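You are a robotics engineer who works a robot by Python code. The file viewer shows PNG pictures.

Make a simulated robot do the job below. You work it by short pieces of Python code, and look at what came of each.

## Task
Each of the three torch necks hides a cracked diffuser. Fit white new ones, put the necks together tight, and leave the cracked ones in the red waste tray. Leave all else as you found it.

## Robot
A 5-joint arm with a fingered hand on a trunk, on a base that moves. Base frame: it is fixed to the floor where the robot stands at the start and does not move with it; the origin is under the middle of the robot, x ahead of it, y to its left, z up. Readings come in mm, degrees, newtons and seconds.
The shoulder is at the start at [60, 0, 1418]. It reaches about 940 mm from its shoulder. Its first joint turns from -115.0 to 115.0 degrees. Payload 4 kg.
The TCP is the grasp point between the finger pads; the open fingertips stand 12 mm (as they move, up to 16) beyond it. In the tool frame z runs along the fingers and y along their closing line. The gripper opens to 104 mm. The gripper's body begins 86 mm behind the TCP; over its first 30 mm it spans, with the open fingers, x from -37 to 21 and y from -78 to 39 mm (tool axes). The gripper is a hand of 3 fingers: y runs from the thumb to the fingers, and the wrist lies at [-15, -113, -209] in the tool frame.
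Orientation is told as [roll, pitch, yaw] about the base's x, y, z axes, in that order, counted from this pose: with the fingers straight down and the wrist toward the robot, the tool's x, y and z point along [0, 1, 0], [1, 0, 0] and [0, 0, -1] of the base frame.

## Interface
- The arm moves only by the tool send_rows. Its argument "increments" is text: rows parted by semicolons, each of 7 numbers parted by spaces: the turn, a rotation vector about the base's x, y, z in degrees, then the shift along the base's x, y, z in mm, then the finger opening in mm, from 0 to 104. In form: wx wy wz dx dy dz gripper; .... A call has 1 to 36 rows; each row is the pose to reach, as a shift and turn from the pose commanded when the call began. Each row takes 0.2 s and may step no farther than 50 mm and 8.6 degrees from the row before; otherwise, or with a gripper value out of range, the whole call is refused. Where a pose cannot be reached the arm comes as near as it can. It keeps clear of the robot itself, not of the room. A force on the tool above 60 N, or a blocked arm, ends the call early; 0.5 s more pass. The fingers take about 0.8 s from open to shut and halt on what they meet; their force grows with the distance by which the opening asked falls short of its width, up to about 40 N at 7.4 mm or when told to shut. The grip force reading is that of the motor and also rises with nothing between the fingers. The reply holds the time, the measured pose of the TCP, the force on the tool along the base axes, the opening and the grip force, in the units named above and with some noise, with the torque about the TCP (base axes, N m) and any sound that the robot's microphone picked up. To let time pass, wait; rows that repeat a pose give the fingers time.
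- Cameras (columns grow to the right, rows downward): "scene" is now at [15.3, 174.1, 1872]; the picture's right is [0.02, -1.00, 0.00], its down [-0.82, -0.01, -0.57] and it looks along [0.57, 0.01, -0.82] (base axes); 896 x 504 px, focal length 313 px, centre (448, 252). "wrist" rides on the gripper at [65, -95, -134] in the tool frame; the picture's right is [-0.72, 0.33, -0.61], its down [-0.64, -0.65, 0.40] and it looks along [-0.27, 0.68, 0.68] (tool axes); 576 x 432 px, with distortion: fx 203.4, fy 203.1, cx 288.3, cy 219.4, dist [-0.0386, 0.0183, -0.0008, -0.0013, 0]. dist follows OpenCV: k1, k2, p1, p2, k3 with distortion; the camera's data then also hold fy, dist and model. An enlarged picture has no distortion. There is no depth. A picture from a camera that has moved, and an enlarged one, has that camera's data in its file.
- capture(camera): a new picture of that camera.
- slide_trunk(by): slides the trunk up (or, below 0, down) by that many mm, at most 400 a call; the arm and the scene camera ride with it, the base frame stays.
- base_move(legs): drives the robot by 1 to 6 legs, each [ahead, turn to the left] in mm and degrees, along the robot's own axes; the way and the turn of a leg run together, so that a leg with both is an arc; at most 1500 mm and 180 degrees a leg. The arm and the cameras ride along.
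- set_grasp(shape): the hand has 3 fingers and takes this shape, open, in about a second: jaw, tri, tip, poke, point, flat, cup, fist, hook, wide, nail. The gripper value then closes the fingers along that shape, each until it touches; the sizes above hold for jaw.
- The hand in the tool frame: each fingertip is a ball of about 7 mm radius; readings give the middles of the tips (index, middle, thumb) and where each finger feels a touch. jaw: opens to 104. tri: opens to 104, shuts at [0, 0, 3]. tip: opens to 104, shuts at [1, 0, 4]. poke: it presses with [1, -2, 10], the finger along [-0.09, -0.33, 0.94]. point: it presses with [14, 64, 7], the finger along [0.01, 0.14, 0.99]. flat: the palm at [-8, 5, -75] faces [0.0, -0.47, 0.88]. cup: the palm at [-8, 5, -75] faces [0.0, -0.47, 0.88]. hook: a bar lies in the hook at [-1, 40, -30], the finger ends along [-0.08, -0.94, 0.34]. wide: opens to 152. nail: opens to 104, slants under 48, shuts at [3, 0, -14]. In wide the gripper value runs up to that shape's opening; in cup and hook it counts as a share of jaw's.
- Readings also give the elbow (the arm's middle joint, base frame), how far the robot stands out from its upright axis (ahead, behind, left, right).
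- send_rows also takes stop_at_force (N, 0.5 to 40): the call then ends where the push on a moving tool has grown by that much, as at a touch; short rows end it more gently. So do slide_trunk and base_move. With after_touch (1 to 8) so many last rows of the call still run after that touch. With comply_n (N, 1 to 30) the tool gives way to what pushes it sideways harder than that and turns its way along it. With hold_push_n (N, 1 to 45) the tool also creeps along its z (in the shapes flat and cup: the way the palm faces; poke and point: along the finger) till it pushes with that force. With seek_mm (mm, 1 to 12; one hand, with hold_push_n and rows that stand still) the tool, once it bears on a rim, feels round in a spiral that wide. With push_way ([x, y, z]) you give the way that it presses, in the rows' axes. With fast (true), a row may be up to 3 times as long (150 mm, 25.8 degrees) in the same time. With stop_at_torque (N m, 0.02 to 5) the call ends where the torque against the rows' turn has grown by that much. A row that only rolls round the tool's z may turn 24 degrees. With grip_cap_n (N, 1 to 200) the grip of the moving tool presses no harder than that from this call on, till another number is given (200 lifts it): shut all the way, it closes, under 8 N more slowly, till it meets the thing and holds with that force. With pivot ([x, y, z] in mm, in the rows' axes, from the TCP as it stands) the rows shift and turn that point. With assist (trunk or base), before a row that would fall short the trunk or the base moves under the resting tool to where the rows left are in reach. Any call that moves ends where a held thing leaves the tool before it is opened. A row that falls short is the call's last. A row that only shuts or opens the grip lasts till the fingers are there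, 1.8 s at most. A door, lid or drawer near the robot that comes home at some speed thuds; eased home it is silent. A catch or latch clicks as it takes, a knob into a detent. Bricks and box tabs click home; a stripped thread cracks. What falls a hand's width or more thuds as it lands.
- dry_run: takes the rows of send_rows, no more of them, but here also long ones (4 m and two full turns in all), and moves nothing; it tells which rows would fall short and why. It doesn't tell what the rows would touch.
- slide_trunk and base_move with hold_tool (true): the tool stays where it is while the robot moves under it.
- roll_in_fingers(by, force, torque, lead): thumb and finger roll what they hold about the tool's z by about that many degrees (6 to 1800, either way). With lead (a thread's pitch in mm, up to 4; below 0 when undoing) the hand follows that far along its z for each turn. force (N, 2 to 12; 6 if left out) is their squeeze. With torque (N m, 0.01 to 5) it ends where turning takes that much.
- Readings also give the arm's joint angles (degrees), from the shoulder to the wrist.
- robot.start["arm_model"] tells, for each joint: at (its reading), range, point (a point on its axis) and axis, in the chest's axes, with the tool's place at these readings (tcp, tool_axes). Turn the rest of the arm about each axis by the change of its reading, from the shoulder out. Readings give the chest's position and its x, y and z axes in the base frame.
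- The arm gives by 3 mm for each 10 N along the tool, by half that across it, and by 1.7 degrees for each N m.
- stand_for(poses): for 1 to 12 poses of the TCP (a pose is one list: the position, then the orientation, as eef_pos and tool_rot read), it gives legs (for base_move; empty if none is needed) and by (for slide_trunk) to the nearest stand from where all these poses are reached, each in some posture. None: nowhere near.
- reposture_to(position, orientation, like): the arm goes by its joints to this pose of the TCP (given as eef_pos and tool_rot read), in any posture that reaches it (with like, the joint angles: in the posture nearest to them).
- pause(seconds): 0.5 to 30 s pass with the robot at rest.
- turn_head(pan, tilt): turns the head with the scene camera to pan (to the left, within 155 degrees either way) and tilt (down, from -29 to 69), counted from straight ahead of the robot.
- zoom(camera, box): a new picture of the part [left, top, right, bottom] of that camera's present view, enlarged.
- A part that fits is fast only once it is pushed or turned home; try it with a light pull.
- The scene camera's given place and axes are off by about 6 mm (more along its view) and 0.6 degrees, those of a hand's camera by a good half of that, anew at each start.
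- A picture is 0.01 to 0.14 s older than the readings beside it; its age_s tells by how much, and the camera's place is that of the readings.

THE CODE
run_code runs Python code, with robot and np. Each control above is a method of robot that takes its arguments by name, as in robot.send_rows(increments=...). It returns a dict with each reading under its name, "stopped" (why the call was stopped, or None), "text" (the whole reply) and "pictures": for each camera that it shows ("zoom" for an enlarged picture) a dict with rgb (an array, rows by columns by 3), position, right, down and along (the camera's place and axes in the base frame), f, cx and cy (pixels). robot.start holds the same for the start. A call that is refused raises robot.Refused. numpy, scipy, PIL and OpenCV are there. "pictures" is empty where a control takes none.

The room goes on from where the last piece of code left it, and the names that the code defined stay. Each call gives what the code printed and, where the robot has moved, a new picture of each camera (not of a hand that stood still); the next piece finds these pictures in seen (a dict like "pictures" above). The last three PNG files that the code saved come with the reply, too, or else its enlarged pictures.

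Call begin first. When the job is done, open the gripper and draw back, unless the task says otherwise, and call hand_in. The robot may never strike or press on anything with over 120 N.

Request:
begin()

```text
The code runs in /workdir/runs/start0.
t: 0.0
eef_pos: [309.2, -137.8, 955.8]
tool_rot: [3.2, -28.2, -35.1]
force: [-0.1, 0.5, -0.2]
moment: [0.02, 0.0, 0.04]
grip_width: 103.6
finger_force: 0.1
shape: jaw
fingertips: [[6.0, 58.8, 3.2], [-10.9, 58.8, 3.8], [0.3, -59.3, 2.8]]
joint angles: [32.3, 96.5, 0.0, 133.4, 0.0, -115.2, 3.1]
elbow: [343.6, -179.1, 1343.7]
trunk travel left (down, up): [-931.0, 59.0]
robot x, y, heading: [2.5, -4.4, 0.1]
stands out: [426.0, 286.0, 326.0, 326.0]
chest position: [0.4, -0.6, 1418.9]
chest axes: [[1.0, 0.0, 0.0], [0.0, 1.0, 0.0], [0.0, 0.0, 1.0]]
head pan, tilt: [1.0, 55.2]
at 0 s; pictures: scene, wrist
```

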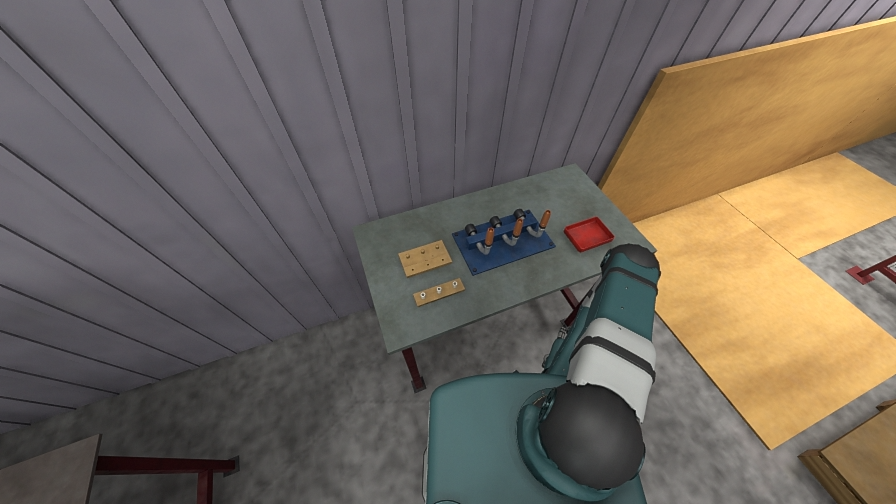

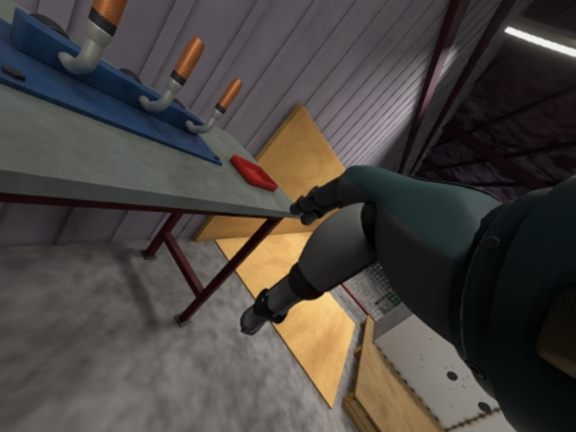

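```python
print(robot.start.keys())
print(robot.start['arm_model'])
print(robot.start['text'])
from PIL import Image
z=robot.zoom(camera='scene',box=[380,180,630,320])
print({k:(v if k!='rgb' else v.shape) for k,v in z['pictures']['zoom'].items()})
Image.fromarray(z['pictures']['zoom']['rgb']).save('a.png')
z=robot.zoom(camera='scene',box=[390,230,490,315])
Image.fromarray(z['pictures']['zoom']['rgb']).save('b.png')
z=robot.zoom(camera='scene',box=[445,195,565,280])
Image.fromarray(z['pictures']['zoom']['rgb']).save('c.png')
```

```text
dict_keys(['stopped', 'text', 't', 'eef_pos', 'tool_rot', 'force', 'moment', 'grip_width', 'finger_force', 'shape', 'fingertips', 'joint angles', 'elbow', 'trunk travel left (down, up)', 'robot x, y, heading', 'stands out', 'chest position', 'chest axes', 'head pan, tilt', 'pictures', 'arm_model'])
{'at': [32.27, 96.54, 0.0, 133.39, 0.0, -115.17, 3.07], 'range': [[-112.0, 112.0], [-18.0, 155.0], [0.0, 0.0], [2.0, 147.0], [0.0, 0.0], [-115.0, 115.0], [-172.0, 172.0]], 'point': [[60.0, 0.0, -99.9], [60.0, 0.0, 0.1], [145.5, -54.0, -11.5], [341.5, -177.7, -75.7], [288.4, -144.2, -177.3], [132.4, -45.7, -332.6], [186.1, -79.6, -361.9]], 'axis': [[0.0, 0.0, -1.0], [0.5339, 0.8456, 0.0], [0.0, 0.0, 0.0], [0.5339, 0.8456, 0.0], [0.0, 0.0, 0.0], [0.5339, 0.8456, 0.0], [0.7679, -0.4848, -0.4188]], 'slides': [False, False, False, False, False, False, False], 'tcp': [310.0, -137.8, -462.4], 'tool_axes': [[0.552, 0.8324, 0.0486], [0.7217, -0.5062, 0.4721], [0.4176, -0.2255, -0.8802]]}
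t: 0.0
eef_pos: [309.2, -137.8, 955.8]
tool_rot: [3.2, -28.2, -35.1]
force: [-0.1, 0.5, -0.2]
moment: [0.02, 0.0, 0.04]
grip_width: 103.6
finger_force: 0.1
shape: jaw
fingertips: [[6.0, 58.8, 3.2], [-10.9, 58.8, 3.8], [0.3, -59.3, 2.8]]
joint angles: [32.3, 96.5, 0.0, 133.4, 0.0, -115.2, 3.1]
elbow: [343.6, -179.1, 1343.7]
trunk travel left (down, up): [-931.0, 59.0]
robot x, y, heading: [2.5, -4.4, 0.1]
stands out: [426.0, 286.0, 326.0, 326.0]
chest position: [0.4, -0.6, 1418.9]
chest axes: [[1.0, 0.0, 0.0], [0.0, 1.0, 0.0], [0.0, 0.0, 1.0]]
head pan, tilt: [1.0, 55.2]
{'position': array([  15.3,  174.1, 1872. ]), 'right': array([ 0.0166, -0.9999,  0.    ]), 'down': array([-0.8211, -0.0136, -0.5706]), 'along': array([ 0.5705,  0.0095, -0.8212]), 'f': 1120.3, 'cx': 243.7, 'cy': 259.2, 'age_s': 0.04, 'rgb': (504, 896, 3)}
at 0 s; pictures: a.png, b.png, c.png
```

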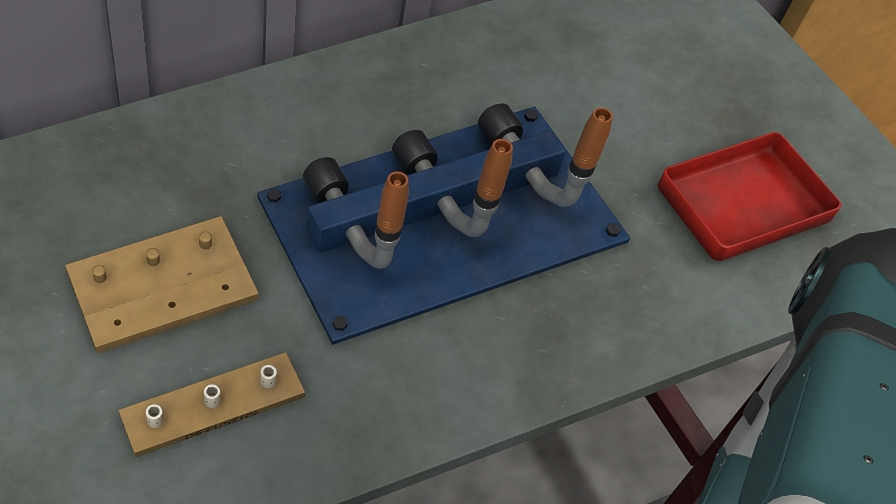

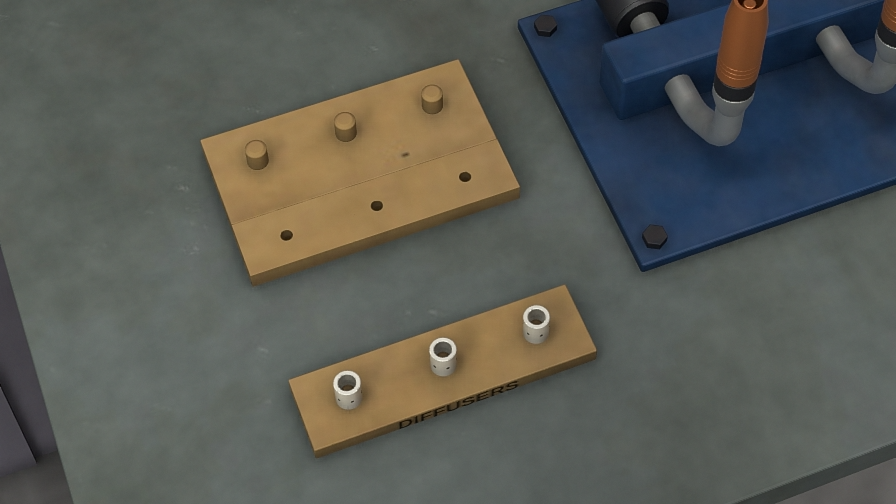

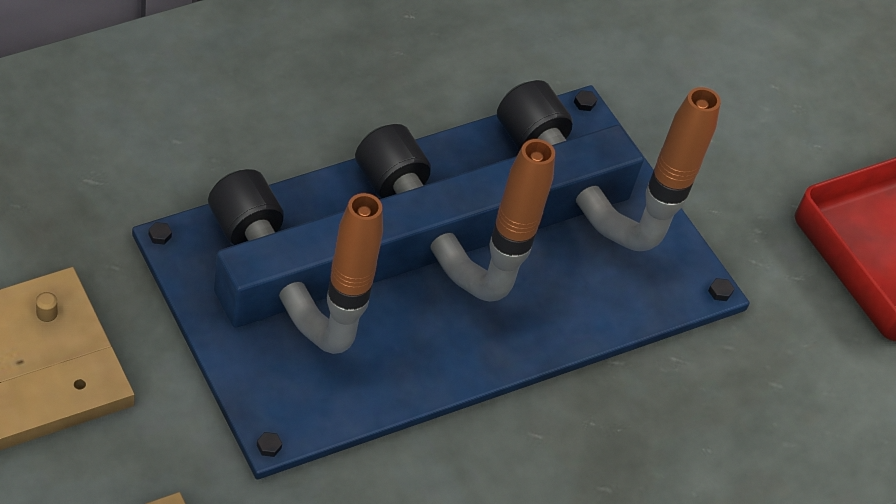

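```python
import cv2, json
from scipy.spatial.transform import Rotation as Rot
from scipy.optimize import least_squares
np.set_printoptions(precision=2,suppress=True,linewidth=160)
def ray(p,u,v):
    f=p['f']; fy=p.get('fy',f)
    if p.get('dist') is not None:
        K=np.array([[f,0,p['cx']],[0,fy,p['cy']],[0,0,1]],float)
        x,y=cv2.undistortPoints(np.array([[[u,v]]],float),K,np.array(p['dist'],float))[0,0]
    else:
        x,y=(u-p['cx'])/f,(v-p['cy'])/fy
    d=np.array(p['along'])+x*np.array(p['right'])+y*np.array(p['down'])
    return np.array(p['position'],float),d/np.linalg.norm(d)
def proj(p,P):
    d=np.array(P,float)-np.array(p['position'])
    x,y,z=d@np.array(p['right']),d@np.array(p['down']),d@np.array(p['along'])
    x/=z;y/=z
    if p.get('dist') is not None:
        k1,k2,p1,p2,k3=p['dist'];r2=x*x+y*y;k=1+k1*r2+k2*r2*r2+k3*r2**3
        x,y=x*k+2*p1*x*y+p2*(r2+2*x*x),y*k+p1*(r2+2*y*y)+2*p2*x*y
    return np.array([p['cx']+p['f']*x,p['cy']+p.get('fy',p['f'])*y])
def onz(p,u,v,z):
    o,d=ray(p,u,v);return o+d*(z-o[2])/d[2]
def tri(rays):
    A=np.zeros((3,3));b=np.zeros(3)
    for o,d in rays:
        M=np.eye(3)-np.outer(d,d);A+=M;b+=M@o
    P=np.linalg.solve(A,b)
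    return P,[round(float(np.linalg.norm(np.cross(P-o,d))),2) for o,d in rays]
def zm(cam,box,name=None):
    p=robot.zoom(camera=cam,box=[float(b) for b in box])['pictures']['zoom']
    if name: Image.fromarray(p['rgb']).save(name)
    return p
S0=robot.start['pictures']['scene'];W0=robot.start['pictures']['wrist']
print({k:(v if k!='rgb' else v.shape) for k,v in W0.items()})
zc=z['pictures']['zoom']
zw=zm('wrist',[0,0,288,216],'a.png')
zw2=zm('wrist',[140,20,260,110],'b.png')
zs=zm('scene',[470,215,550,260],'c.png')
```

```text
{'position': array([ 220.5,   -8. , 1033. ]), 'right': array([-0.42, -0.62,  0.66]), 'down': array([-0.66, -0.29, -0.7 ]), 'along': array([ 0.63, -0.72, -0.29]), 'f': 203.4, 'cx': 288.3, 'cy': 219.4, 'fy': 203.1, 'dist': array([-0.04,  0.02, -0.  , -0.  ,  0.  ]), 'model': 'radial', 'age_s': 0.032, 'rgb': (432, 576, 3)}
at 0 s; pictures: a.png, b.png, c.png
```

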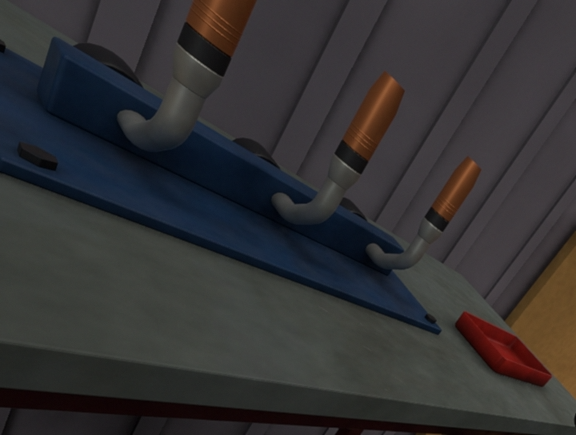

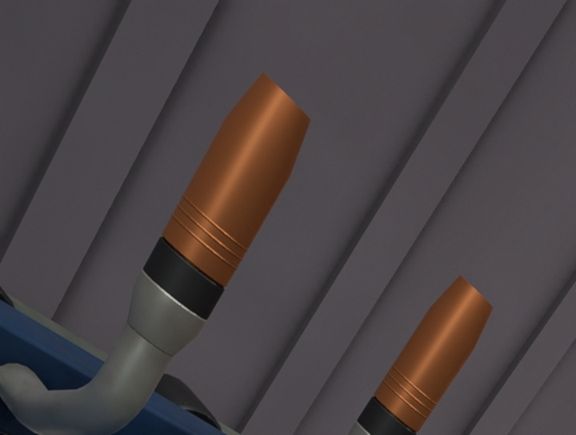

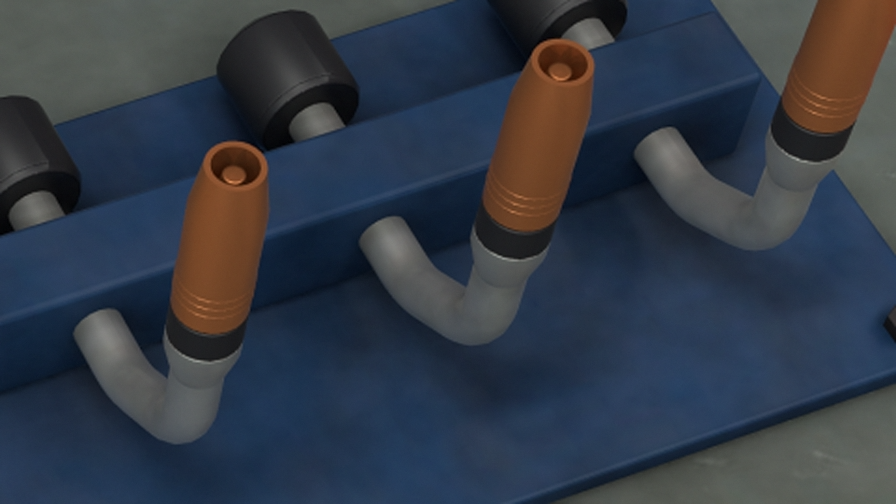

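```python
print('noz2',tri([ray(zs,562,61),ray(zw2,286,96)]))
print('noz3',tri([ray(zc,703,100),ray(zw2,476,292)]))
print('noz2 bot',tri([ray(zs,516,215),ray(zw2,196,260)]))
print('corner',tri([ray(zc,748,304),ray(zw,440,330)]))
print('bolt',tri([ray(zc,270,442),ray(zw,38,151)]))
print('bolt r',tri([ray(zc,721,288),ray(zw,431,317)]))
```

```text
noz2 (array([ 723.8 ,  -68.27, 1048.88]), [5.09, 5.09])
noz3 (array([ 764.39, -170.96, 1048.51]), [5.23, 5.23])
noz2 bot (array([716.3 , -66.55, 981.71]), [6.31, 6.31])
corner (array([ 752.96, -248.21,  858.56]), [4.47, 4.47])
bolt (array([638.42,  77.75, 864.56]), [5.01, 5.01])
bolt r (array([ 760.73, -230.25,  865.72]), [5.23, 5.23])
at 0 s; pictures: none, as the robot has not moved
```

```python
zb=zm('scene',[390,230,490,315])
for n,(u,v),zz in [('peg1',(257,149),885),('peg2',(345,121),885),('peg3',(432,93),885),('h1',(287,235),868),('h2',(377,206),868),('h3',(465,177),868),('d1',(347,382),880),('d2',(443,349),880),('d3',(536,317),880)]:
    print(n,onz(zb,u,v,zz))
for n,(u,v) in [('n1',(365,206)),('n2',(538,152)),('n3',(703,100))]: print(n,onz(zc,u,v,1049))
print('tray',onz(S0,588,235,855))
for u,v in [(390,350),(657,250),(575,165),(355,227)]: print('table',onz(S0,u,v,850))
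for u,v in [(418,388),(410,350)]: print('foot',onz(S0,u,v,0))
```

```text
peg1 [683.85 338.78 885.  ]
peg2 [706.81 283.5  885.  ]
peg3 [730.24 227.71 885.  ]
h1 [629.76 316.64 868.  ]
h2 [652.49 260.67 868.  ]
h3 [675.69 204.81 868.  ]
d1 [520.56 270.92 880.  ]
d2 [543.61 214.48 880.  ]
d3 [566.48 158.55 880.  ]
n1 [ 680.88   40.1  1049.  ]
n2 [ 722.8   -62.94 1049.  ]
n3 [ 764.92 -165.54 1049.  ]
tray [ 816.61 -389.08  855.  ]
table [332.1  369.04 850.  ]
table [ 748.91 -649.62  850.  ]
table [1258.5  -432.17  850.  ]
table [847.1  580.05 850.  ]
foot [385.83 348.34   0.  ]
foot [597.57 411.42   0.  ]
at 0 s; pictures: 008_zoom.png
```

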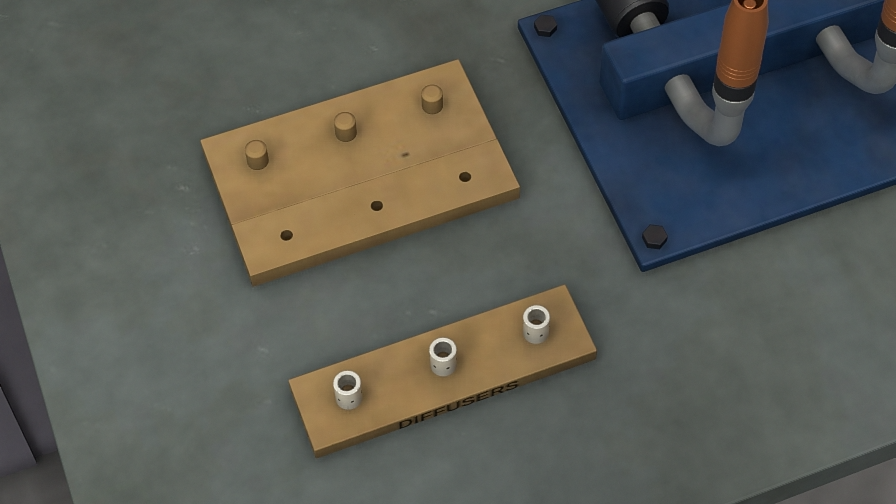

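```python
r=robot.base_move(legs=[[0,-62],[228,0],[0,84]])
print(r['text'])
```

```text
t: 8.0
eef_pos: [441.6, -227.4, 955.3]
tool_rot: [3.1, -28.1, -14.7]
force: [0.8, -0.3, 0.9]
moment: [0.01, -0.01, 0.0]
grip_width: 103.6
finger_force: 0.0
shape: jaw
fingertips: [[6.0, 58.8, 3.2], [-10.9, 58.8, 3.8], [0.3, -59.3, 2.8]]
joint angles: [32.2, 96.6, 0.0, 133.3, 0.0, -115.1, 3.1]
elbow: [484.9, -254.1, 1342.9]
trunk travel left (down, up): [-931.0, 59.0]
robot x, y, heading: [105.8, -206.4, 20.5]
stands out: [426.0, 286.0, 326.0, 326.0]
chest position: [102.9, -206.0, 1417.9]
chest axes: [[0.9378, 0.3473, 0.0], [-0.3473, 0.9378, 0.0], [0.0, 0.0, 1.0]]
head pan, tilt: [1.0, 55.2]
at 8 s; pictures: scene, wrist
```

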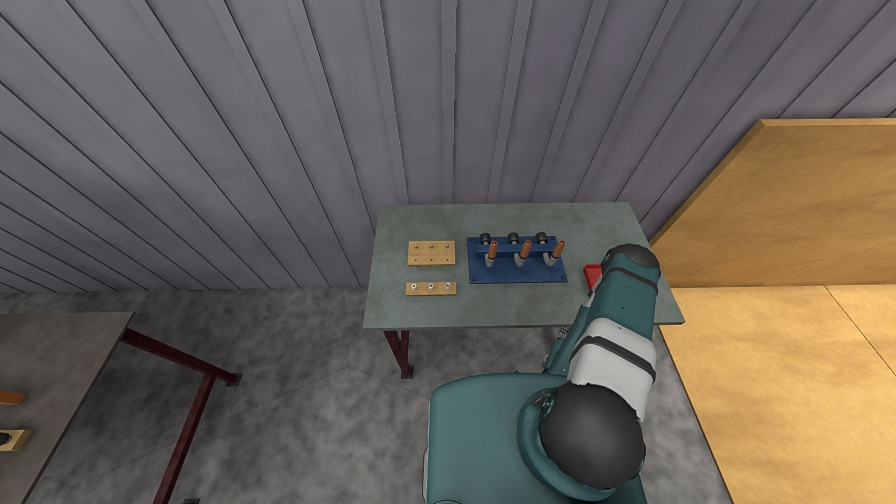

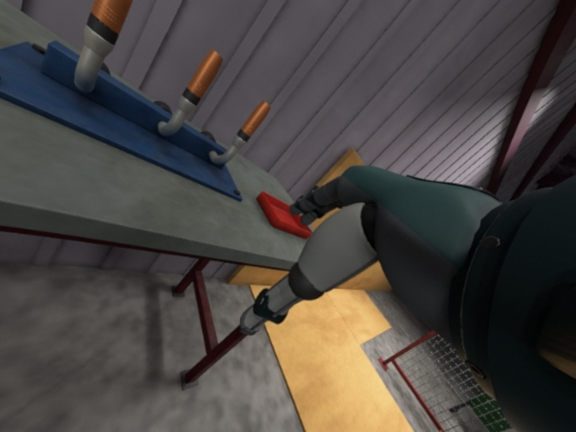

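```python
R0=np.array([[0,1,0],[1,0,0],[0,0,-1]],float).T
def Rm(rpy): return Rot.from_euler('xyz',rpy,degrees=True).as_matrix()@R0
def rpy(R): return Rot.from_matrix(R@R0.T).as_euler('xyz',degrees=True)
class St: pass
G=St(); G.r=r; G.P=np.array(r['eef_pos'],float); G.R=Rm(r['tool_rot']); G.g=104
G.sh=np.array(r['chest position'])+60*np.array(r['chest axes'][0])
def yaw_for(P):
    d=np.array(P[:2])-G.sh[:2]
    return np.degrees(np.arctan2(d[1],d[0])-np.arcsin(15/np.linalg.norm(d)))
def Rdown(P,pitch=0): return Rm([0,pitch,yaw_for(P)])
def rowtxt(P,R,g):
    w=Rot.from_matrix(R@G.R.T).as_rotvec(degrees=True); d=np.array(P)-G.P
    return ' '.join('%.3f'%v for v in [*w,*d,g])
def brief(r):
    print('t',r['t'],'pos',r['eef_pos'],'rot',r['tool_rot'],'F',r['force'],'M',r['moment'],'w',r['grip_width'],'ff',r['finger_force'],'STOP' if r['stopped'] else '',r['stopped'] or '')
    known={'t','eef_pos','tool_rot','force','moment','grip_width','finger_force','shape','fingertips','joint angles','elbow','trunk travel left (down, up)','robot x, y, heading','stands out','chest position','chest axes','head pan, tilt'}
    for l in r['text'].split('\n'):
        if l.split(':')[0] not in known and l.strip(): print('   >',l)
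tp=np.array([640,-30,1130.])
print(yaw_for(tp))
print(robot.dry_run(increments=rowtxt(tp,Rdown(tp),104))['text'])
for tp in [[722,-63,1100],[722,-63,1000],[684,338,880],[684,338,1100],[520,271,870],[520,271,1100],[816,-389,900],[816,-389,1100]]:
    print(tp,robot.dry_run(increments=rowtxt(tp,Rdown(tp),104))['text'])
```

```text
16.183349629088617
would fall short: row 1 (row 1: joint 4 at its end (1 is at the shoulder); short by 320.0 mm and 39.0 degrees; another posture of the arm reaches the last pose; with assist the robot looks for a place from which the rows are in reach)
fingertips at the last pose, as now bent (base frame): [[694.0, -8.0, 1127.0], [700.0, -24.0, 1126.0], [584.0, -47.0, 1128.0]]
[722, -63, 1100] would fall short: row 1 (row 1: the arm can't take that pose from this posture; short by 346.0 mm and 36.0 degrees; another posture of the arm reaches the last pose; with assist the robot looks for a place from which the rows are in reach)
fingertips at the last pose, as now bent (base frame): [[778.0, -46.0, 1097.0], [782.0, -63.0, 1096.0], [664.0, -74.0, 1098.0]]
[722, -63, 1000] would fall short: row 1 (row 1: the arm can't take that pose from this posture; short by 318.0 mm and 36.0 degrees; another posture of the arm reaches the last pose; with assist the robot looks for a place from which the rows are in reach)
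fingertips at the last pose, as now bent (base frame): [[778.0, -46.0, 997.0], [782.0, -63.0, 996.0], [664.0, -74.0, 998.0]]
[684, 338, 880] would fall short: row 1 (row 1: joint 4 at its end (1 is at the shoulder); short by 616.0 mm and 63.0 degrees; the last pose is in reach with the trunk moved by -50.0 mm; with assist the robot looks for a place from which the rows are in reach)
fingertips at the last pose, as now bent (base frame): [[722.0, 382.0, 877.0], [735.0, 371.0, 876.0], [642.0, 297.0, 878.0]]
[684, 338, 1100] would fall short: row 1 (row 1: joint 4 at its end (1 is at the shoulder); short by 629.0 mm and 63.0 degrees; another posture of the arm reaches the last pose; with assist the robot looks for a place from which the rows are in reach)
fingertips at the last pose, as now bent (base frame): [[722.0, 382.0, 1097.0], [735.0, 371.0, 1096.0], [642.0, 297.0, 1098.0]]
[520, 271, 870] would fall short: row 1 (row 1: joint 4 at its end (1 is at the shoulder); short by 502.0 mm and 67.0 degrees; another posture of the arm reaches the last pose; with assist the robot looks for a place from which the rows are in reach)
fingertips at the last pose, as now bent (base frame): [[553.0, 319.0, 867.0], [567.0, 309.0, 866.0], [483.0, 225.0, 868.0]]
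[520, 271, 1100] would fall short: row 1 (row 1: joint 4 at its end (1 is at the shoulder); short by 515.0 mm and 67.0 degrees; another posture of the arm reaches the last pose; with assist the robot looks for a place from which the rows are in reach)
fingertips at the last pose, as now bent (base frame): [[553.0, 319.0, 1097.0], [567.0, 309.0, 1096.0], [483.0, 225.0, 1098.0]]
[816, -389, 900] would fall short: row 1 (row 1: the arm can't take that pose from this posture; short by 354.0 mm and 24.0 degrees; another posture of the arm reaches the last pose; with assist the robot looks for a place from which the rows are in reach)
fingertips at the last pose, as now bent (base frame): [[873.0, -402.0, 897.0], [869.0, -418.0, 896.0], [760.0, -370.0, 898.0]]
[816, -389, 1100] would fall short: row 1 (row 1: the arm can't take that pose from this posture; short by 373.0 mm and 24.0 degrees; another posture of the arm reaches the last pose; with assist the robot looks for a place from which the rows are in reach)
fingertips at the last pose, as now bent (base frame): [[873.0, -402.0, 1097.0], [869.0, -418.0, 1096.0], [760.0, -370.0, 1098.0]]
at 8 s; pictures: scene, wrist
```

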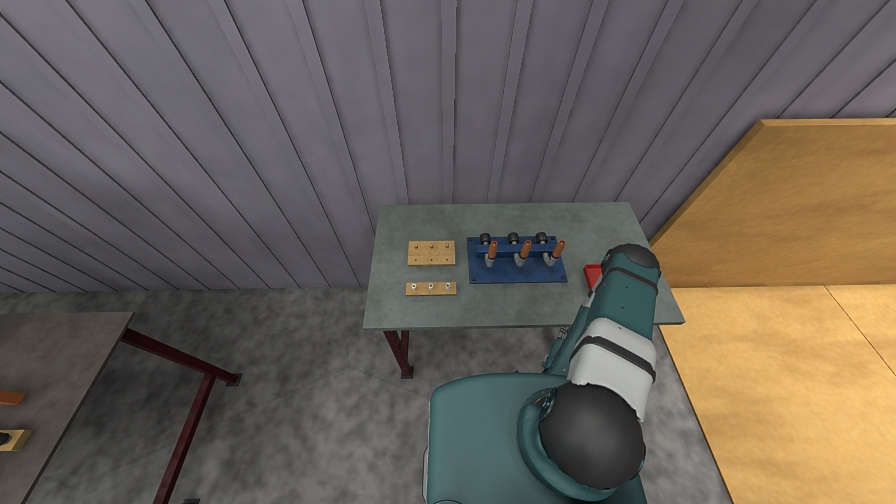

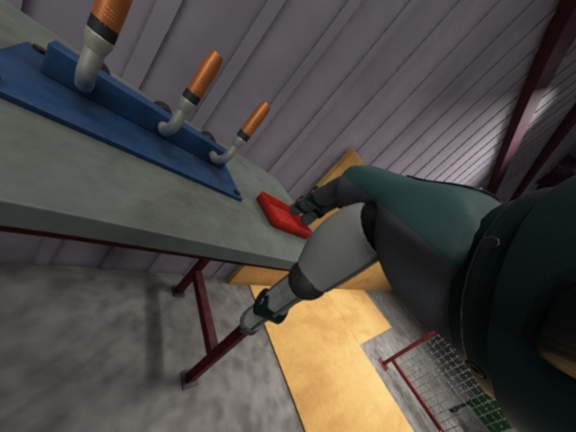

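```python
AM=robot.start['arm_model']; JI=[0,1,3,5,6]
def fk(q,r=None):
    r=r or G.r
    R=np.array(AM['tool_axes']).T; u,s,vt=np.linalg.svd(R); R=u@vt; P=np.array(AM['tcp'],float)
    for j in JI[::-1]:
        a=np.array(AM['axis'][j]);a=a/np.linalg.norm(a);p=np.array(AM['point'][j])
        Q=Rot.from_rotvec(a*np.radians(q[j]-AM['at'][j])).as_matrix()
        P=p+Q@(P-p);R=Q@R
    C=np.array(r['chest axes']).T
    return np.array(r['chest position'])+C@P, C@R
def ik(P,zdir,q0=None):
    q0=np.array(q0 if q0 is not None else G.r['joint angles'],float)
    def f(x):
        q=q0.copy();q[JI]=x;p,R=fk(q)
        return np.r_[p-P,300*(R[:,2]-zdir)]
    s=least_squares(f,q0[JI]);q=q0.copy();q[JI]=s.x
    return q,np.abs(s.fun).max()
print(fk(r['joint angles'])[0],rpy(fk(r['joint angles'])[1]))
DN=np.array([0,0,-1.])
for tp in [[640,-30,1130.],[722,-63,1100],[722,-63,1000],[684,338,880],[684,338,1100],[520,271,870],[520,271,1100],[816,-389,900],[816,-389,1100]]:
    q,e=ik(np.array(tp),DN,[0,100,0,80,0,-30,0]);print(tp,q,round(e,2),rpy(fk(q)[1]),yaw_for(tp))
q1,e=ik(np.array([620,-90,1130.]),DN,[0,100,0,80,0,-30,0]);q0=np.array(r['joint angles'])
for t in np.linspace(0,1,11):
    p,R=fk(q0+(q1-q0)*t);print(p,rpy(R))
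```

```text
[ 441.5  -227.2   954.89] [  3.19 -28.13 -14.68]
[640, -30, 1130.0] [  4.15  38.19   0.   122.55   0.   -17.74  -0.  ] 0.0 [-0.    0.   16.18] 16.183349629088617
[722, -63, 1100] [  9.58  48.47   0.   106.61   0.   -12.08  -0.  ] 0.0 [ 0.    0.   10.75] 10.753623323591658
[722, -63, 1000] [  9.58  63.44   0.    99.13   0.   -19.57  -0.  ] 0.0 [-0.    0.   10.75] 10.753623323591658
[684, 338, 880] [-23.4  111.58   0.    12.31   0.    18.4    0.1 ] 5.42 [ 0.06 -0.71 43.65] 43.74885508087513
[684, 338, 1100] [-23.42  68.8    0.    60.7    0.    13.5   -0.  ] 0.0 [-0.    0.   43.75] 43.74885508087513
[520, 271, 870] [-29.85  84.63   0.    80.62   0.   -22.24  -0.  ] 0.0 [ 0.   -0.   50.17] 50.17757565459824
[520, 271, 1100] [-29.85  48.97   0.   105.36   0.   -11.33  -0.  ] 0.0 [-0.    0.   50.17] 50.17757565459824
[816, -389, 900] [38.82 90.55  0.   54.23  0.   -1.79 -0.  ] 0.0 [ -0.    -0.   -18.49] -18.490712365489838
[816, -389, 1100] [38.82 60.45  0.   78.67  0.    3.87 -0.  ] 0.0 [  0.    -0.   -18.49] -18.490712365489838
[ 441.5  -227.2   954.89] [  3.19 -28.13 -14.68]
[ 472.63 -221.75  954.59] [  2.73 -25.33 -12.17]
[ 502.21 -213.8   958.73] [  2.31 -22.52  -9.67]
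[ 529.64 -203.47  967.22] [  1.93 -19.71  -7.2 ]
[ 554.36 -190.97  979.9 ] [  1.57 -16.9   -4.74]
[ 575.85 -176.57  996.6 ] [  1.24 -14.09  -2.29]
[ 593.61 -160.61 1017.04] [  0.94 -11.27   0.14]
[ 607.22 -143.5  1040.96] [ 0.67 -8.46  2.57]
[ 616.33 -125.69 1068.01] [ 0.42 -5.64  5.  ]
[ 620.66 -107.68 1097.83] [ 0.2  -2.82  7.42]
[ 620.  -90. 1130.] [0.   0.   9.84]
at 8 s; pictures: none, as the robot has not moved
```

```python
def send(poses,g=None,quiet=False,**kw):
    # poses: list of (P,R) or (P,R,g)
    rows=[]
    for p in poses:
        gg=p[2] if len(p)>2 else (G.g if g is None else g)
        rows.append(rowtxt(p[0],p[1],gg))
    r=robot.send_rows(increments=';'.join(rows),**kw)
    G.r=r; G.g=gg
    if r['stopped'] or 'hold_push_n' in kw or 'comply_n' in kw:
        G.P=np.array(r['eef_pos'],float); G.R=Rm(r['tool_rot']); G.dirty=True
    else:
        G.P=np.array(poses[-1][0],float); G.R=poses[-1][1]
    if not quiet: brief(r)
    return r
ps=[fk(q0+(q1-q0)*t) for t in np.linspace(0,1,21)[1:]]
print(robot.dry_run(increments=';'.join(rowtxt(p,R,104) for p,R in ps))['text'])
r=send(ps);print(r['text'])
```

```text
every row is in reach
fingertips at the last pose, as now bent (base frame): [[676.0, -74.0, 1127.0], [680.0, -91.0, 1126.0], [562.0, -100.0, 1128.0]]
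t 12.4 pos [620.8, -91.4, 1129.7] rot [0.1, 0.0, 9.6] F [0.6, -1.0, -0.2] M [0.02, 0.0, 0.01] w 103.6 ff 0.1  
   > joints allow a turn about the tool's z of: [0.0, 0.0]
t: 12.4
eef_pos: [620.8, -91.4, 1129.7]
tool_rot: [0.1, 0.0, 9.6]
force: [0.6, -1.0, -0.2]
moment: [0.02, 0.0, 0.01]
grip_width: 103.6
finger_force: 0.1
shape: jaw
fingertips: [[6.0, 58.8, 3.2], [-10.9, 58.8, 3.8], [0.3, -59.3, 2.8]]
joint angles: [10.6, 35.7, 0.0, 129.3, 0.0, -22.0, 0.1]
elbow: [387.9, -148.4, 1671.1]
joints allow a turn about the tool's z of: [0.0, 0.0]
trunk travel left (down, up): [-931.0, 59.0]
robot x, y, heading: [105.8, -206.4, 20.5]
stands out: [599.0, 286.0, 326.0, 326.0]
chest position: [102.9, -206.0, 1417.9]
chest axes: [[0.9381, 0.3463, 0.0], [-0.3463, 0.9381, 0.0], [0.0, 0.0, 1.0]]
head pan, tilt: [1.0, 55.2]
at 12 s; pictures: scene, wrist
```

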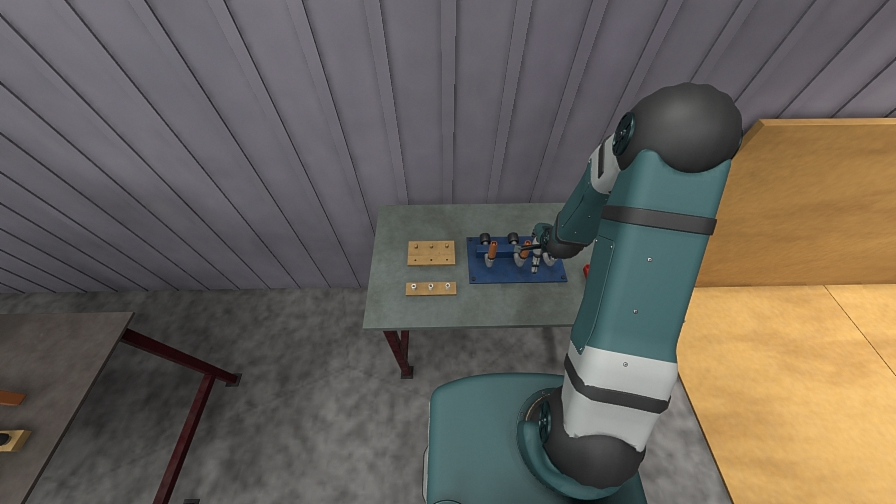

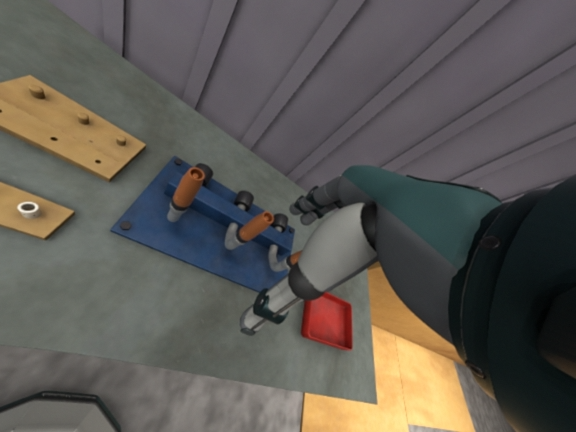

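```python
r=robot.slide_trunk(by=-130,hold_tool=True);brief(r)
r=robot.set_grasp(shape='tip');print(r['text'])
L=[]
for i in range(6):
    r=robot.pause(seconds=0.5);L.append(r['eef_pos']+r['tool_rot']+r['force']+r['chest position'] if isinstance(r['eef_pos'],list) else np.r_[r['eef_pos'],r['tool_rot'],r['force'],r['chest position']])
print(np.array(L));G.r=r
print(r.keys())
c=robot.capture(camera='wrist');print(c.keys(), c['text'])
p=c['pictures']['wrist'];print([repr(np.array(p[k]).tolist()) for k in ['position','right','down','along']])
```

```text
t 14.9 pos [619.6, -90.9, 1130.4] rot [0.1, 0.0, 9.6] F [-0.5, -0.5, -0.8] M [0.0, 0.01, 0.02] w 103.6 ff 0.0  
t: 15.8
eef_pos: [619.6, -90.9, 1129.9]
tool_rot: [0.1, 0.0, 9.6]
force: [-0.1, -1.1, 0.2]
moment: [0.03, -0.01, 0.0]
grip_width: 98.5
finger_force: 0.1
shape: tip
fingertips: [[-0.3, 58.4, 2.3], [-8.9, -3.9, -41.6], [0.3, -59.3, 2.8]]
joint angles: [10.5, 14.5, 0.0, 130.3, 0.0, -1.8, 0.2]
elbow: [276.6, -168.7, 1606.8]
trunk travel left (down, up): [-801.0, 189.0]
robot x, y, heading: [105.8, -206.4, 20.5]
stands out: [591.0, 286.0, 326.0, 326.0]
chest position: [103.6, -206.0, 1287.8]
chest axes: [[0.9381, 0.3463, 0.0], [-0.3463, 0.9381, -0.0001], [0.0, 0.0001, 1.0]]
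head pan, tilt: [1.0, 55.2]
[[ 619.7  -90.9 1129.9    0.1    0.     9.6    0.3   -1.     0.   103.6 -206.  1287.8]
 [ 619.2  -90.3 1129.8    0.1    0.     9.6    0.5   -0.7   -0.6  103.6 -206.  1287.8]
 [ 619.2  -90.3 1129.8    0.1    0.     9.6    0.9   -0.2   -0.4  103.6 -206.  1287.8]
 [ 619.2  -90.3 1129.8    0.1    0.     9.6    0.2    0.4   -0.1  103.6 -206.  1287.8]
 [ 619.2  -90.3 1129.8    0.1    0.     9.6    0.    -0.2    0.   103.6 -206.  1287.8]
 [ 619.2  -90.3 1129.8    0.1    0.     9.6    0.5    0.6   -0.2  103.6 -206.  1287.8]]
dict_keys(['stopped', 'text', 't', 'eef_pos', 'tool_rot', 'force', 'mean force', 'moment', 'grip_width', 'finger_force', 'shape', 'fingertips', 'joint angles', 'elbow', 'trunk travel left (down, up)', 'robot x, y, heading', 'stands out', 'chest position', 'chest axes', 'head pan, tilt', 'pictures'])
dict_keys(['stopped', 'text', 'taken', 'pictures']) taken
['[514.1, -44.3, 1265.5]', '[0.4413, -0.6559, 0.6125]', '[-0.5379, -0.7396, -0.4045]', '[0.7183, -0.151, -0.6792]']
at 19 s; pictures: scene, wrist
```

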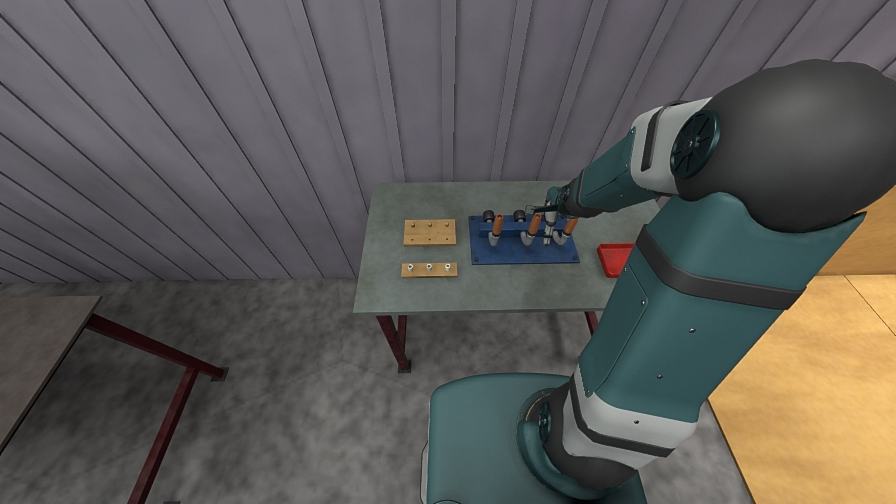

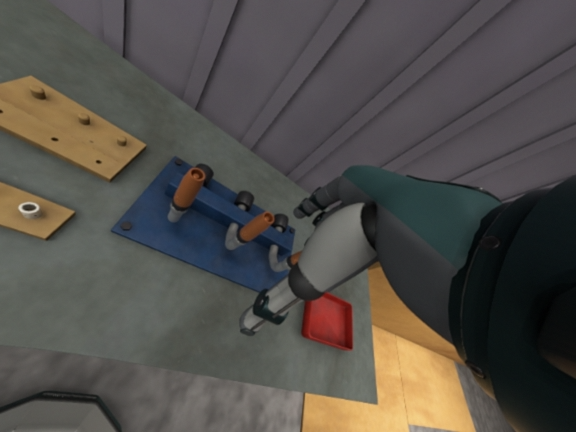

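```python
def sync(r=None,rot=True):
    r=r or G.r
    G.P=np.array(r['eef_pos'],float)
    if rot: G.R=Rm(r['tool_rot'])
    G.sh=np.array(r['chest position'])+60*np.array(r['chest axes'][0])
sync()
def path(P,step=30,pitch=0,R1=None,P0=None):
    P=np.array(P,float);P0=G.P if P0 is None else P0
    n=max(1,int(np.ceil(np.linalg.norm(P-P0)/step)))
    p0=rpy(G.R)[1]
    n=max(n,int(np.ceil(abs(pitch-p0)/5)))
    out=[]
    for t in np.linspace(0,1,n+1)[1:]:
        p=P0+(P-P0)*t; out.append((p,Rdown(p,p0+(pitch-p0)*t)))
    return out
def goto(P,step=30,pitch=0,g=None,hold=2,**kw):
    ps=path(P,step,pitch); ps=ps+[ps[-1]]*hold
    while len(ps)>36:
        r=send(ps[:30],g=g,**kw);ps=ps[30:]
        if r['stopped']: return r
    return send(ps,g=g,**kw)
def zat(P,half=48,name=None,cam='wrist'):
    c=robot.capture(camera=cam)['pictures'][cam]
    u,v=proj(c,P); H,W=c['rgb'].shape[:2]; hh=half*H/W
    u=np.clip(u,half,W-half);v=np.clip(v,hh,H-hh)
    return zm(cam,[u-half,v-hh,u+half,v+hh],name)
r=goto([600,150,1130]);r=goto([620,220,980])
a=zat([652,260,868],100,'a.png');b=zat([543,214,880],100,'b.png')
```

```text
t 21.2 pos [600.7, 147.7, 1130.5] rot [0.0, -0.1, 35.7] F [-0.4, 0.7, -0.2] M [0.01, 0.0, -0.02] w 98.5 ff 0.1  
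   > mean force: [-0.12, 0.06, -0.25]
   > joints allow a turn about the tool's z of: [0.0, 0.0]
t 23.1 pos [618.5, 218.5, 979.8] rot [-0.2, 0.0, 40.1] F [-0.6, -0.1, 0.7] M [0.0, 0.02, 0.02] w 98.5 ff 0.1  
   > mean force: [0.09, 0.44, -0.21]
   > joints allow a turn about the tool's z of: [0.0, 0.0]
at 23 s; pictures: scene, wrist, a.png, b.png
```

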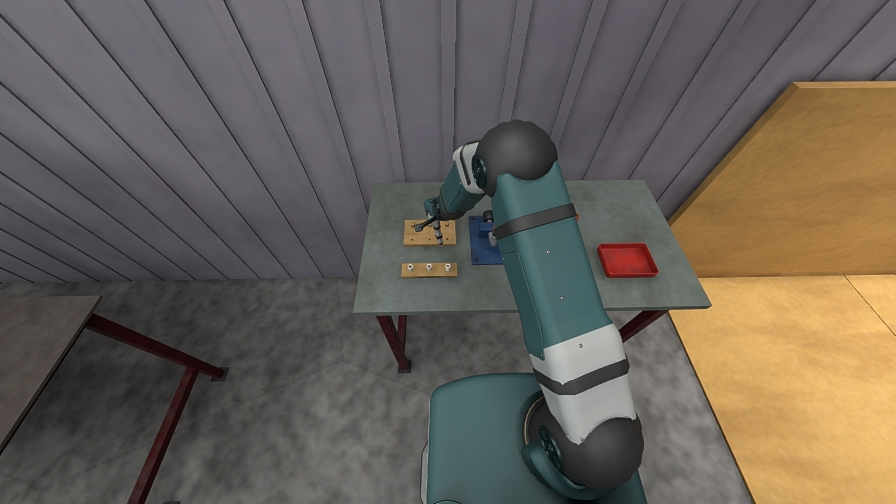

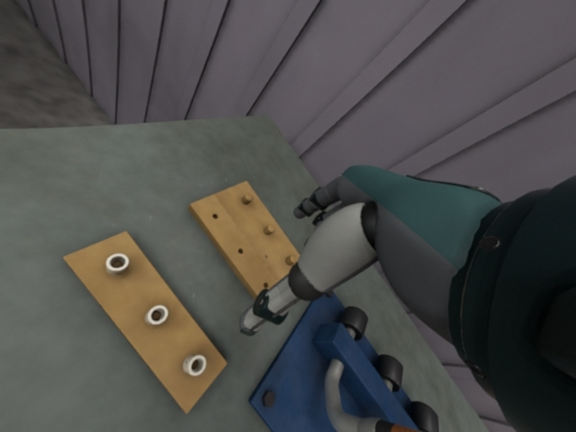

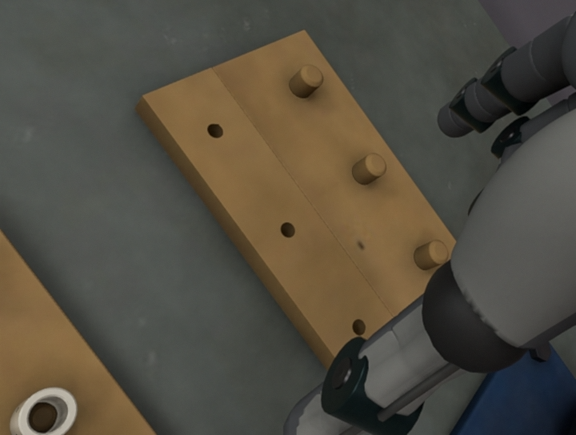

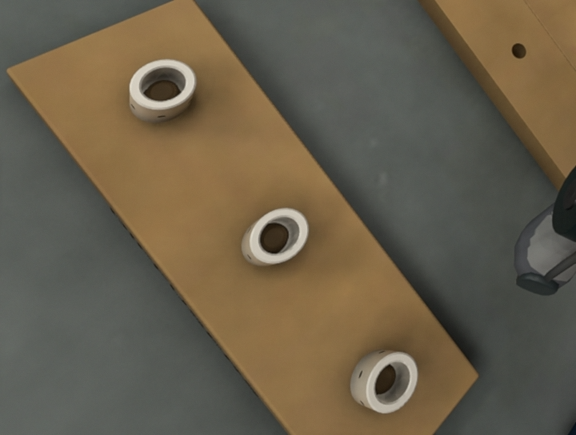

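```python
for i in range(3): r=robot.pause(seconds=0.7);print(r['eef_pos'],r['tool_rot'],r['joint angles'])
G.r=r
LM={'h1':[629.8,316.6,868],'h2':[652.5,260.7,868],'h3':[675.7,204.8,868],'d1':[520.6,270.9,880],'d2':[543.6,214.5,880],'d3':[566.5,158.6,880],'p1':[683.9,338.8,885],'p2':[706.8,283.5,885],'p3':[730.2,227.7,885]}
VIEWS=[]
def grab(names,half=48):
    r=robot.pause(seconds=0.8);G.r=r
    c=robot.capture(camera='wrist')['pictures']['wrist']
    out={'P':np.array(r['eef_pos'],float),'R':Rm(r['tool_rot']),'z':{},'full':c}
    for n in names:
        u,v=proj(c,LM[n])
        if (np.array(LM[n])-c['position'])@c['along']>20 and 30<u<546 and 25<v<407:
            u=np.clip(u,half,576-half);v=np.clip(v,half*.75,432-half*.75)
            out['z'][n]=zm('wrist',[u-half,v-half*.75,u+half,v+half*.75])
    VIEWS.append(out);return out
def rect(p,C,size=30,res=0.1):
    n=int(size/res);g=(np.arange(n)-n/2+.5)*res
    X,Y=np.meshgrid(g,g)
    Pw=np.stack([C[0]+X,C[1]-Y,np.full_like(X,C[2])],-1)-np.array(p['position'])
    x,y,z=Pw@np.array(p['right']),Pw@np.array(p['down']),Pw@np.array(p['along'])
    return cv2.remap(p['rgb'],(p['cx']+p['f']*x/z-PXO).astype('f4'),(p['cy']+p['f']*y/z-PXO).astype('f4'),cv2.INTER_LINEAR)
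PXO=0.0
import time
t0=time.time()
v=grab(list(LM));print(time.time()-t0)
for P,pt in [([660,240,930],0),([600,290,930],0),([560,200,940],0),([520,250,960],-20),([620,250,960],-25),([700,200,980],15),([640,140,1130],0)]:
    if P[2]>1100: goto([640,180,1130],quiet=True)
    r=goto(P,pitch=pt);v=grab(list(LM));print(v['P'],rpy(v['R']),list(v['z']))
def sheet(ims,cols,name):
    h,w=ims[0].shape[:2];rows=(len(ims)+cols-1)//cols
    S=np.zeros((rows*h,cols*w,3),'u1')
    for i,m in enumerate(ims): S[i//cols*h:(i//cols+1)*h,i%cols*w:(i%cols+1)*w]=m
    Image.fromarray(S).save(name)
sheet([rect(v['z'][n],LM[n],40,0.25) if n in v['z'] else np.zeros((160,160,3),'u1') for v in VIEWS for n in LM],9,'a.png')
```

```text
[618.6, 218.3, 979.9] [-0.2, -0.1, 40.1] [-19.6, 50.4, 0.0, 99.0, 0.0, -6.3, -0.4]
[618.6, 218.3, 979.9] [-0.2, -0.1, 40.1] [-19.6, 50.4, 0.0, 99.0, 0.0, -6.3, -0.4]
[618.6, 218.3, 979.9] [-0.2, -0.1, 40.1] [-19.6, 50.4, 0.0, 99.0, 0.0, -6.3, -0.4]
10.495140314102173
t 27.4 pos [661.6, 239.5, 930.6] rot [-0.3, -0.1, 39.3] F [0.2, 0.4, -0.1] M [-0.03, 0.05, 0.0] w 98.5 ff 0.1  
   > mean force: [0.45, 0.33, -0.18]
   > joints allow a turn about the tool's z of: [0.0, 0.0]
[661.4 239.4 930.9] [-0.3 -0.1 39.3] ['h1', 'h2', 'h3', 'd1', 'd2', 'p1', 'p2', 'p3']
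t 29.5 pos [599.7, 291.8, 929.3] rot [-0.2, 0.0, 46.1] F [-0.1, -0.2, 0.1] M [-0.01, -0.01, 0.02] w 98.5 ff 0.1  
   > mean force: [-0.31, 0.21, 0.14]
   > joints allow a turn about the tool's z of: [0.0, 0.0]
[599.8 291.6 929.2] [-0.2  0.  46.1] ['h1', 'h2', 'h3', 'd1', 'd2', 'p1', 'p2', 'p3']
t 31.6 pos [560.5, 200.3, 939.6] rot [0.0, -0.4, 42.4] F [0.2, 1.2, 0.2] M [0.01, -0.02, -0.03] w 98.5 ff 0.1  
   > mean force: [-0.42, -0.49, 0.2]
   > joints allow a turn about the tool's z of: [0.0, 0.0]
[560.6 200.1 939.6] [ 0.  -0.4 42.3] ['h1', 'h2', 'h3', 'd1', 'd2', 'd3', 'p1', 'p2', 'p3']
t 33.9 pos [522.2, 249.2, 960.0] rot [-0.4, -19.9, 49.0] F [0.1, 0.0, 0.5] M [-0.01, 0.01, -0.01] w 98.4 ff 0.1  
   > mean force: [-0.16, -0.11, 0.19]
   > joints allow a turn about the tool's z of: [0.0, 0.0]
[522.2 249.1 959.9] [ -0.4 -19.9  49. ] ['h1', 'h2', 'h3', 'd1', 'd2', 'd3', 'p1', 'p2', 'p3']
t 36.0 pos [622.1, 249.0, 960.6] rot [-0.4, -24.9, 42.2] F [0.3, 0.0, 0.4] M [0.02, 0.0, 0.0] w 98.4 ff 0.1  
   > mean force: [0.37, 0.01, 0.06]
   > joints allow a turn about the tool's z of: [0.0, 0.0]
[622.3 248.7 960.5] [ -0.5 -25.   42.2] ['h1', 'h2', 'h3', 'd1', 'd2', 'p1', 'p2', 'p3']
t 39.1 pos [701.4, 199.0, 980.3] rot [-0.1, 15.0, 34.4] F [-0.1, 0.6, -0.8] M [0.01, -0.02, 0.02] w 98.4 ff 0.0  
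   > mean force: [0.35, 0.0, 0.17]
   > joints allow a turn about the tool's z of: [0.0, 0.0]
[701.2 199.1 980.4] [-0.1 15.  34.4] ['h1', 'h2', 'h3', 'd2', 'd3', 'p1', 'p2', 'p3']
t 42.8 pos [638.5, 138.8, 1128.3] rot [-0.1, -0.1, 32.7] F [0.1, 0.7, 0.0] M [-0.01, 0.01, -0.01] w 98.4 ff 0.0  
   > mean force: [-0.04, -0.58, -0.22]
   > joints allow a turn about the tool's z of: [0.0, 0.0]
[ 638.6  138.6 1128.3] [-0.2  0.  32.7] ['h1', 'h2', 'h3', 'd1', 'd2', 'd3', 'p1', 'p2', 'p3']
at 44 s; pictures: scene, wrist, a.png
```

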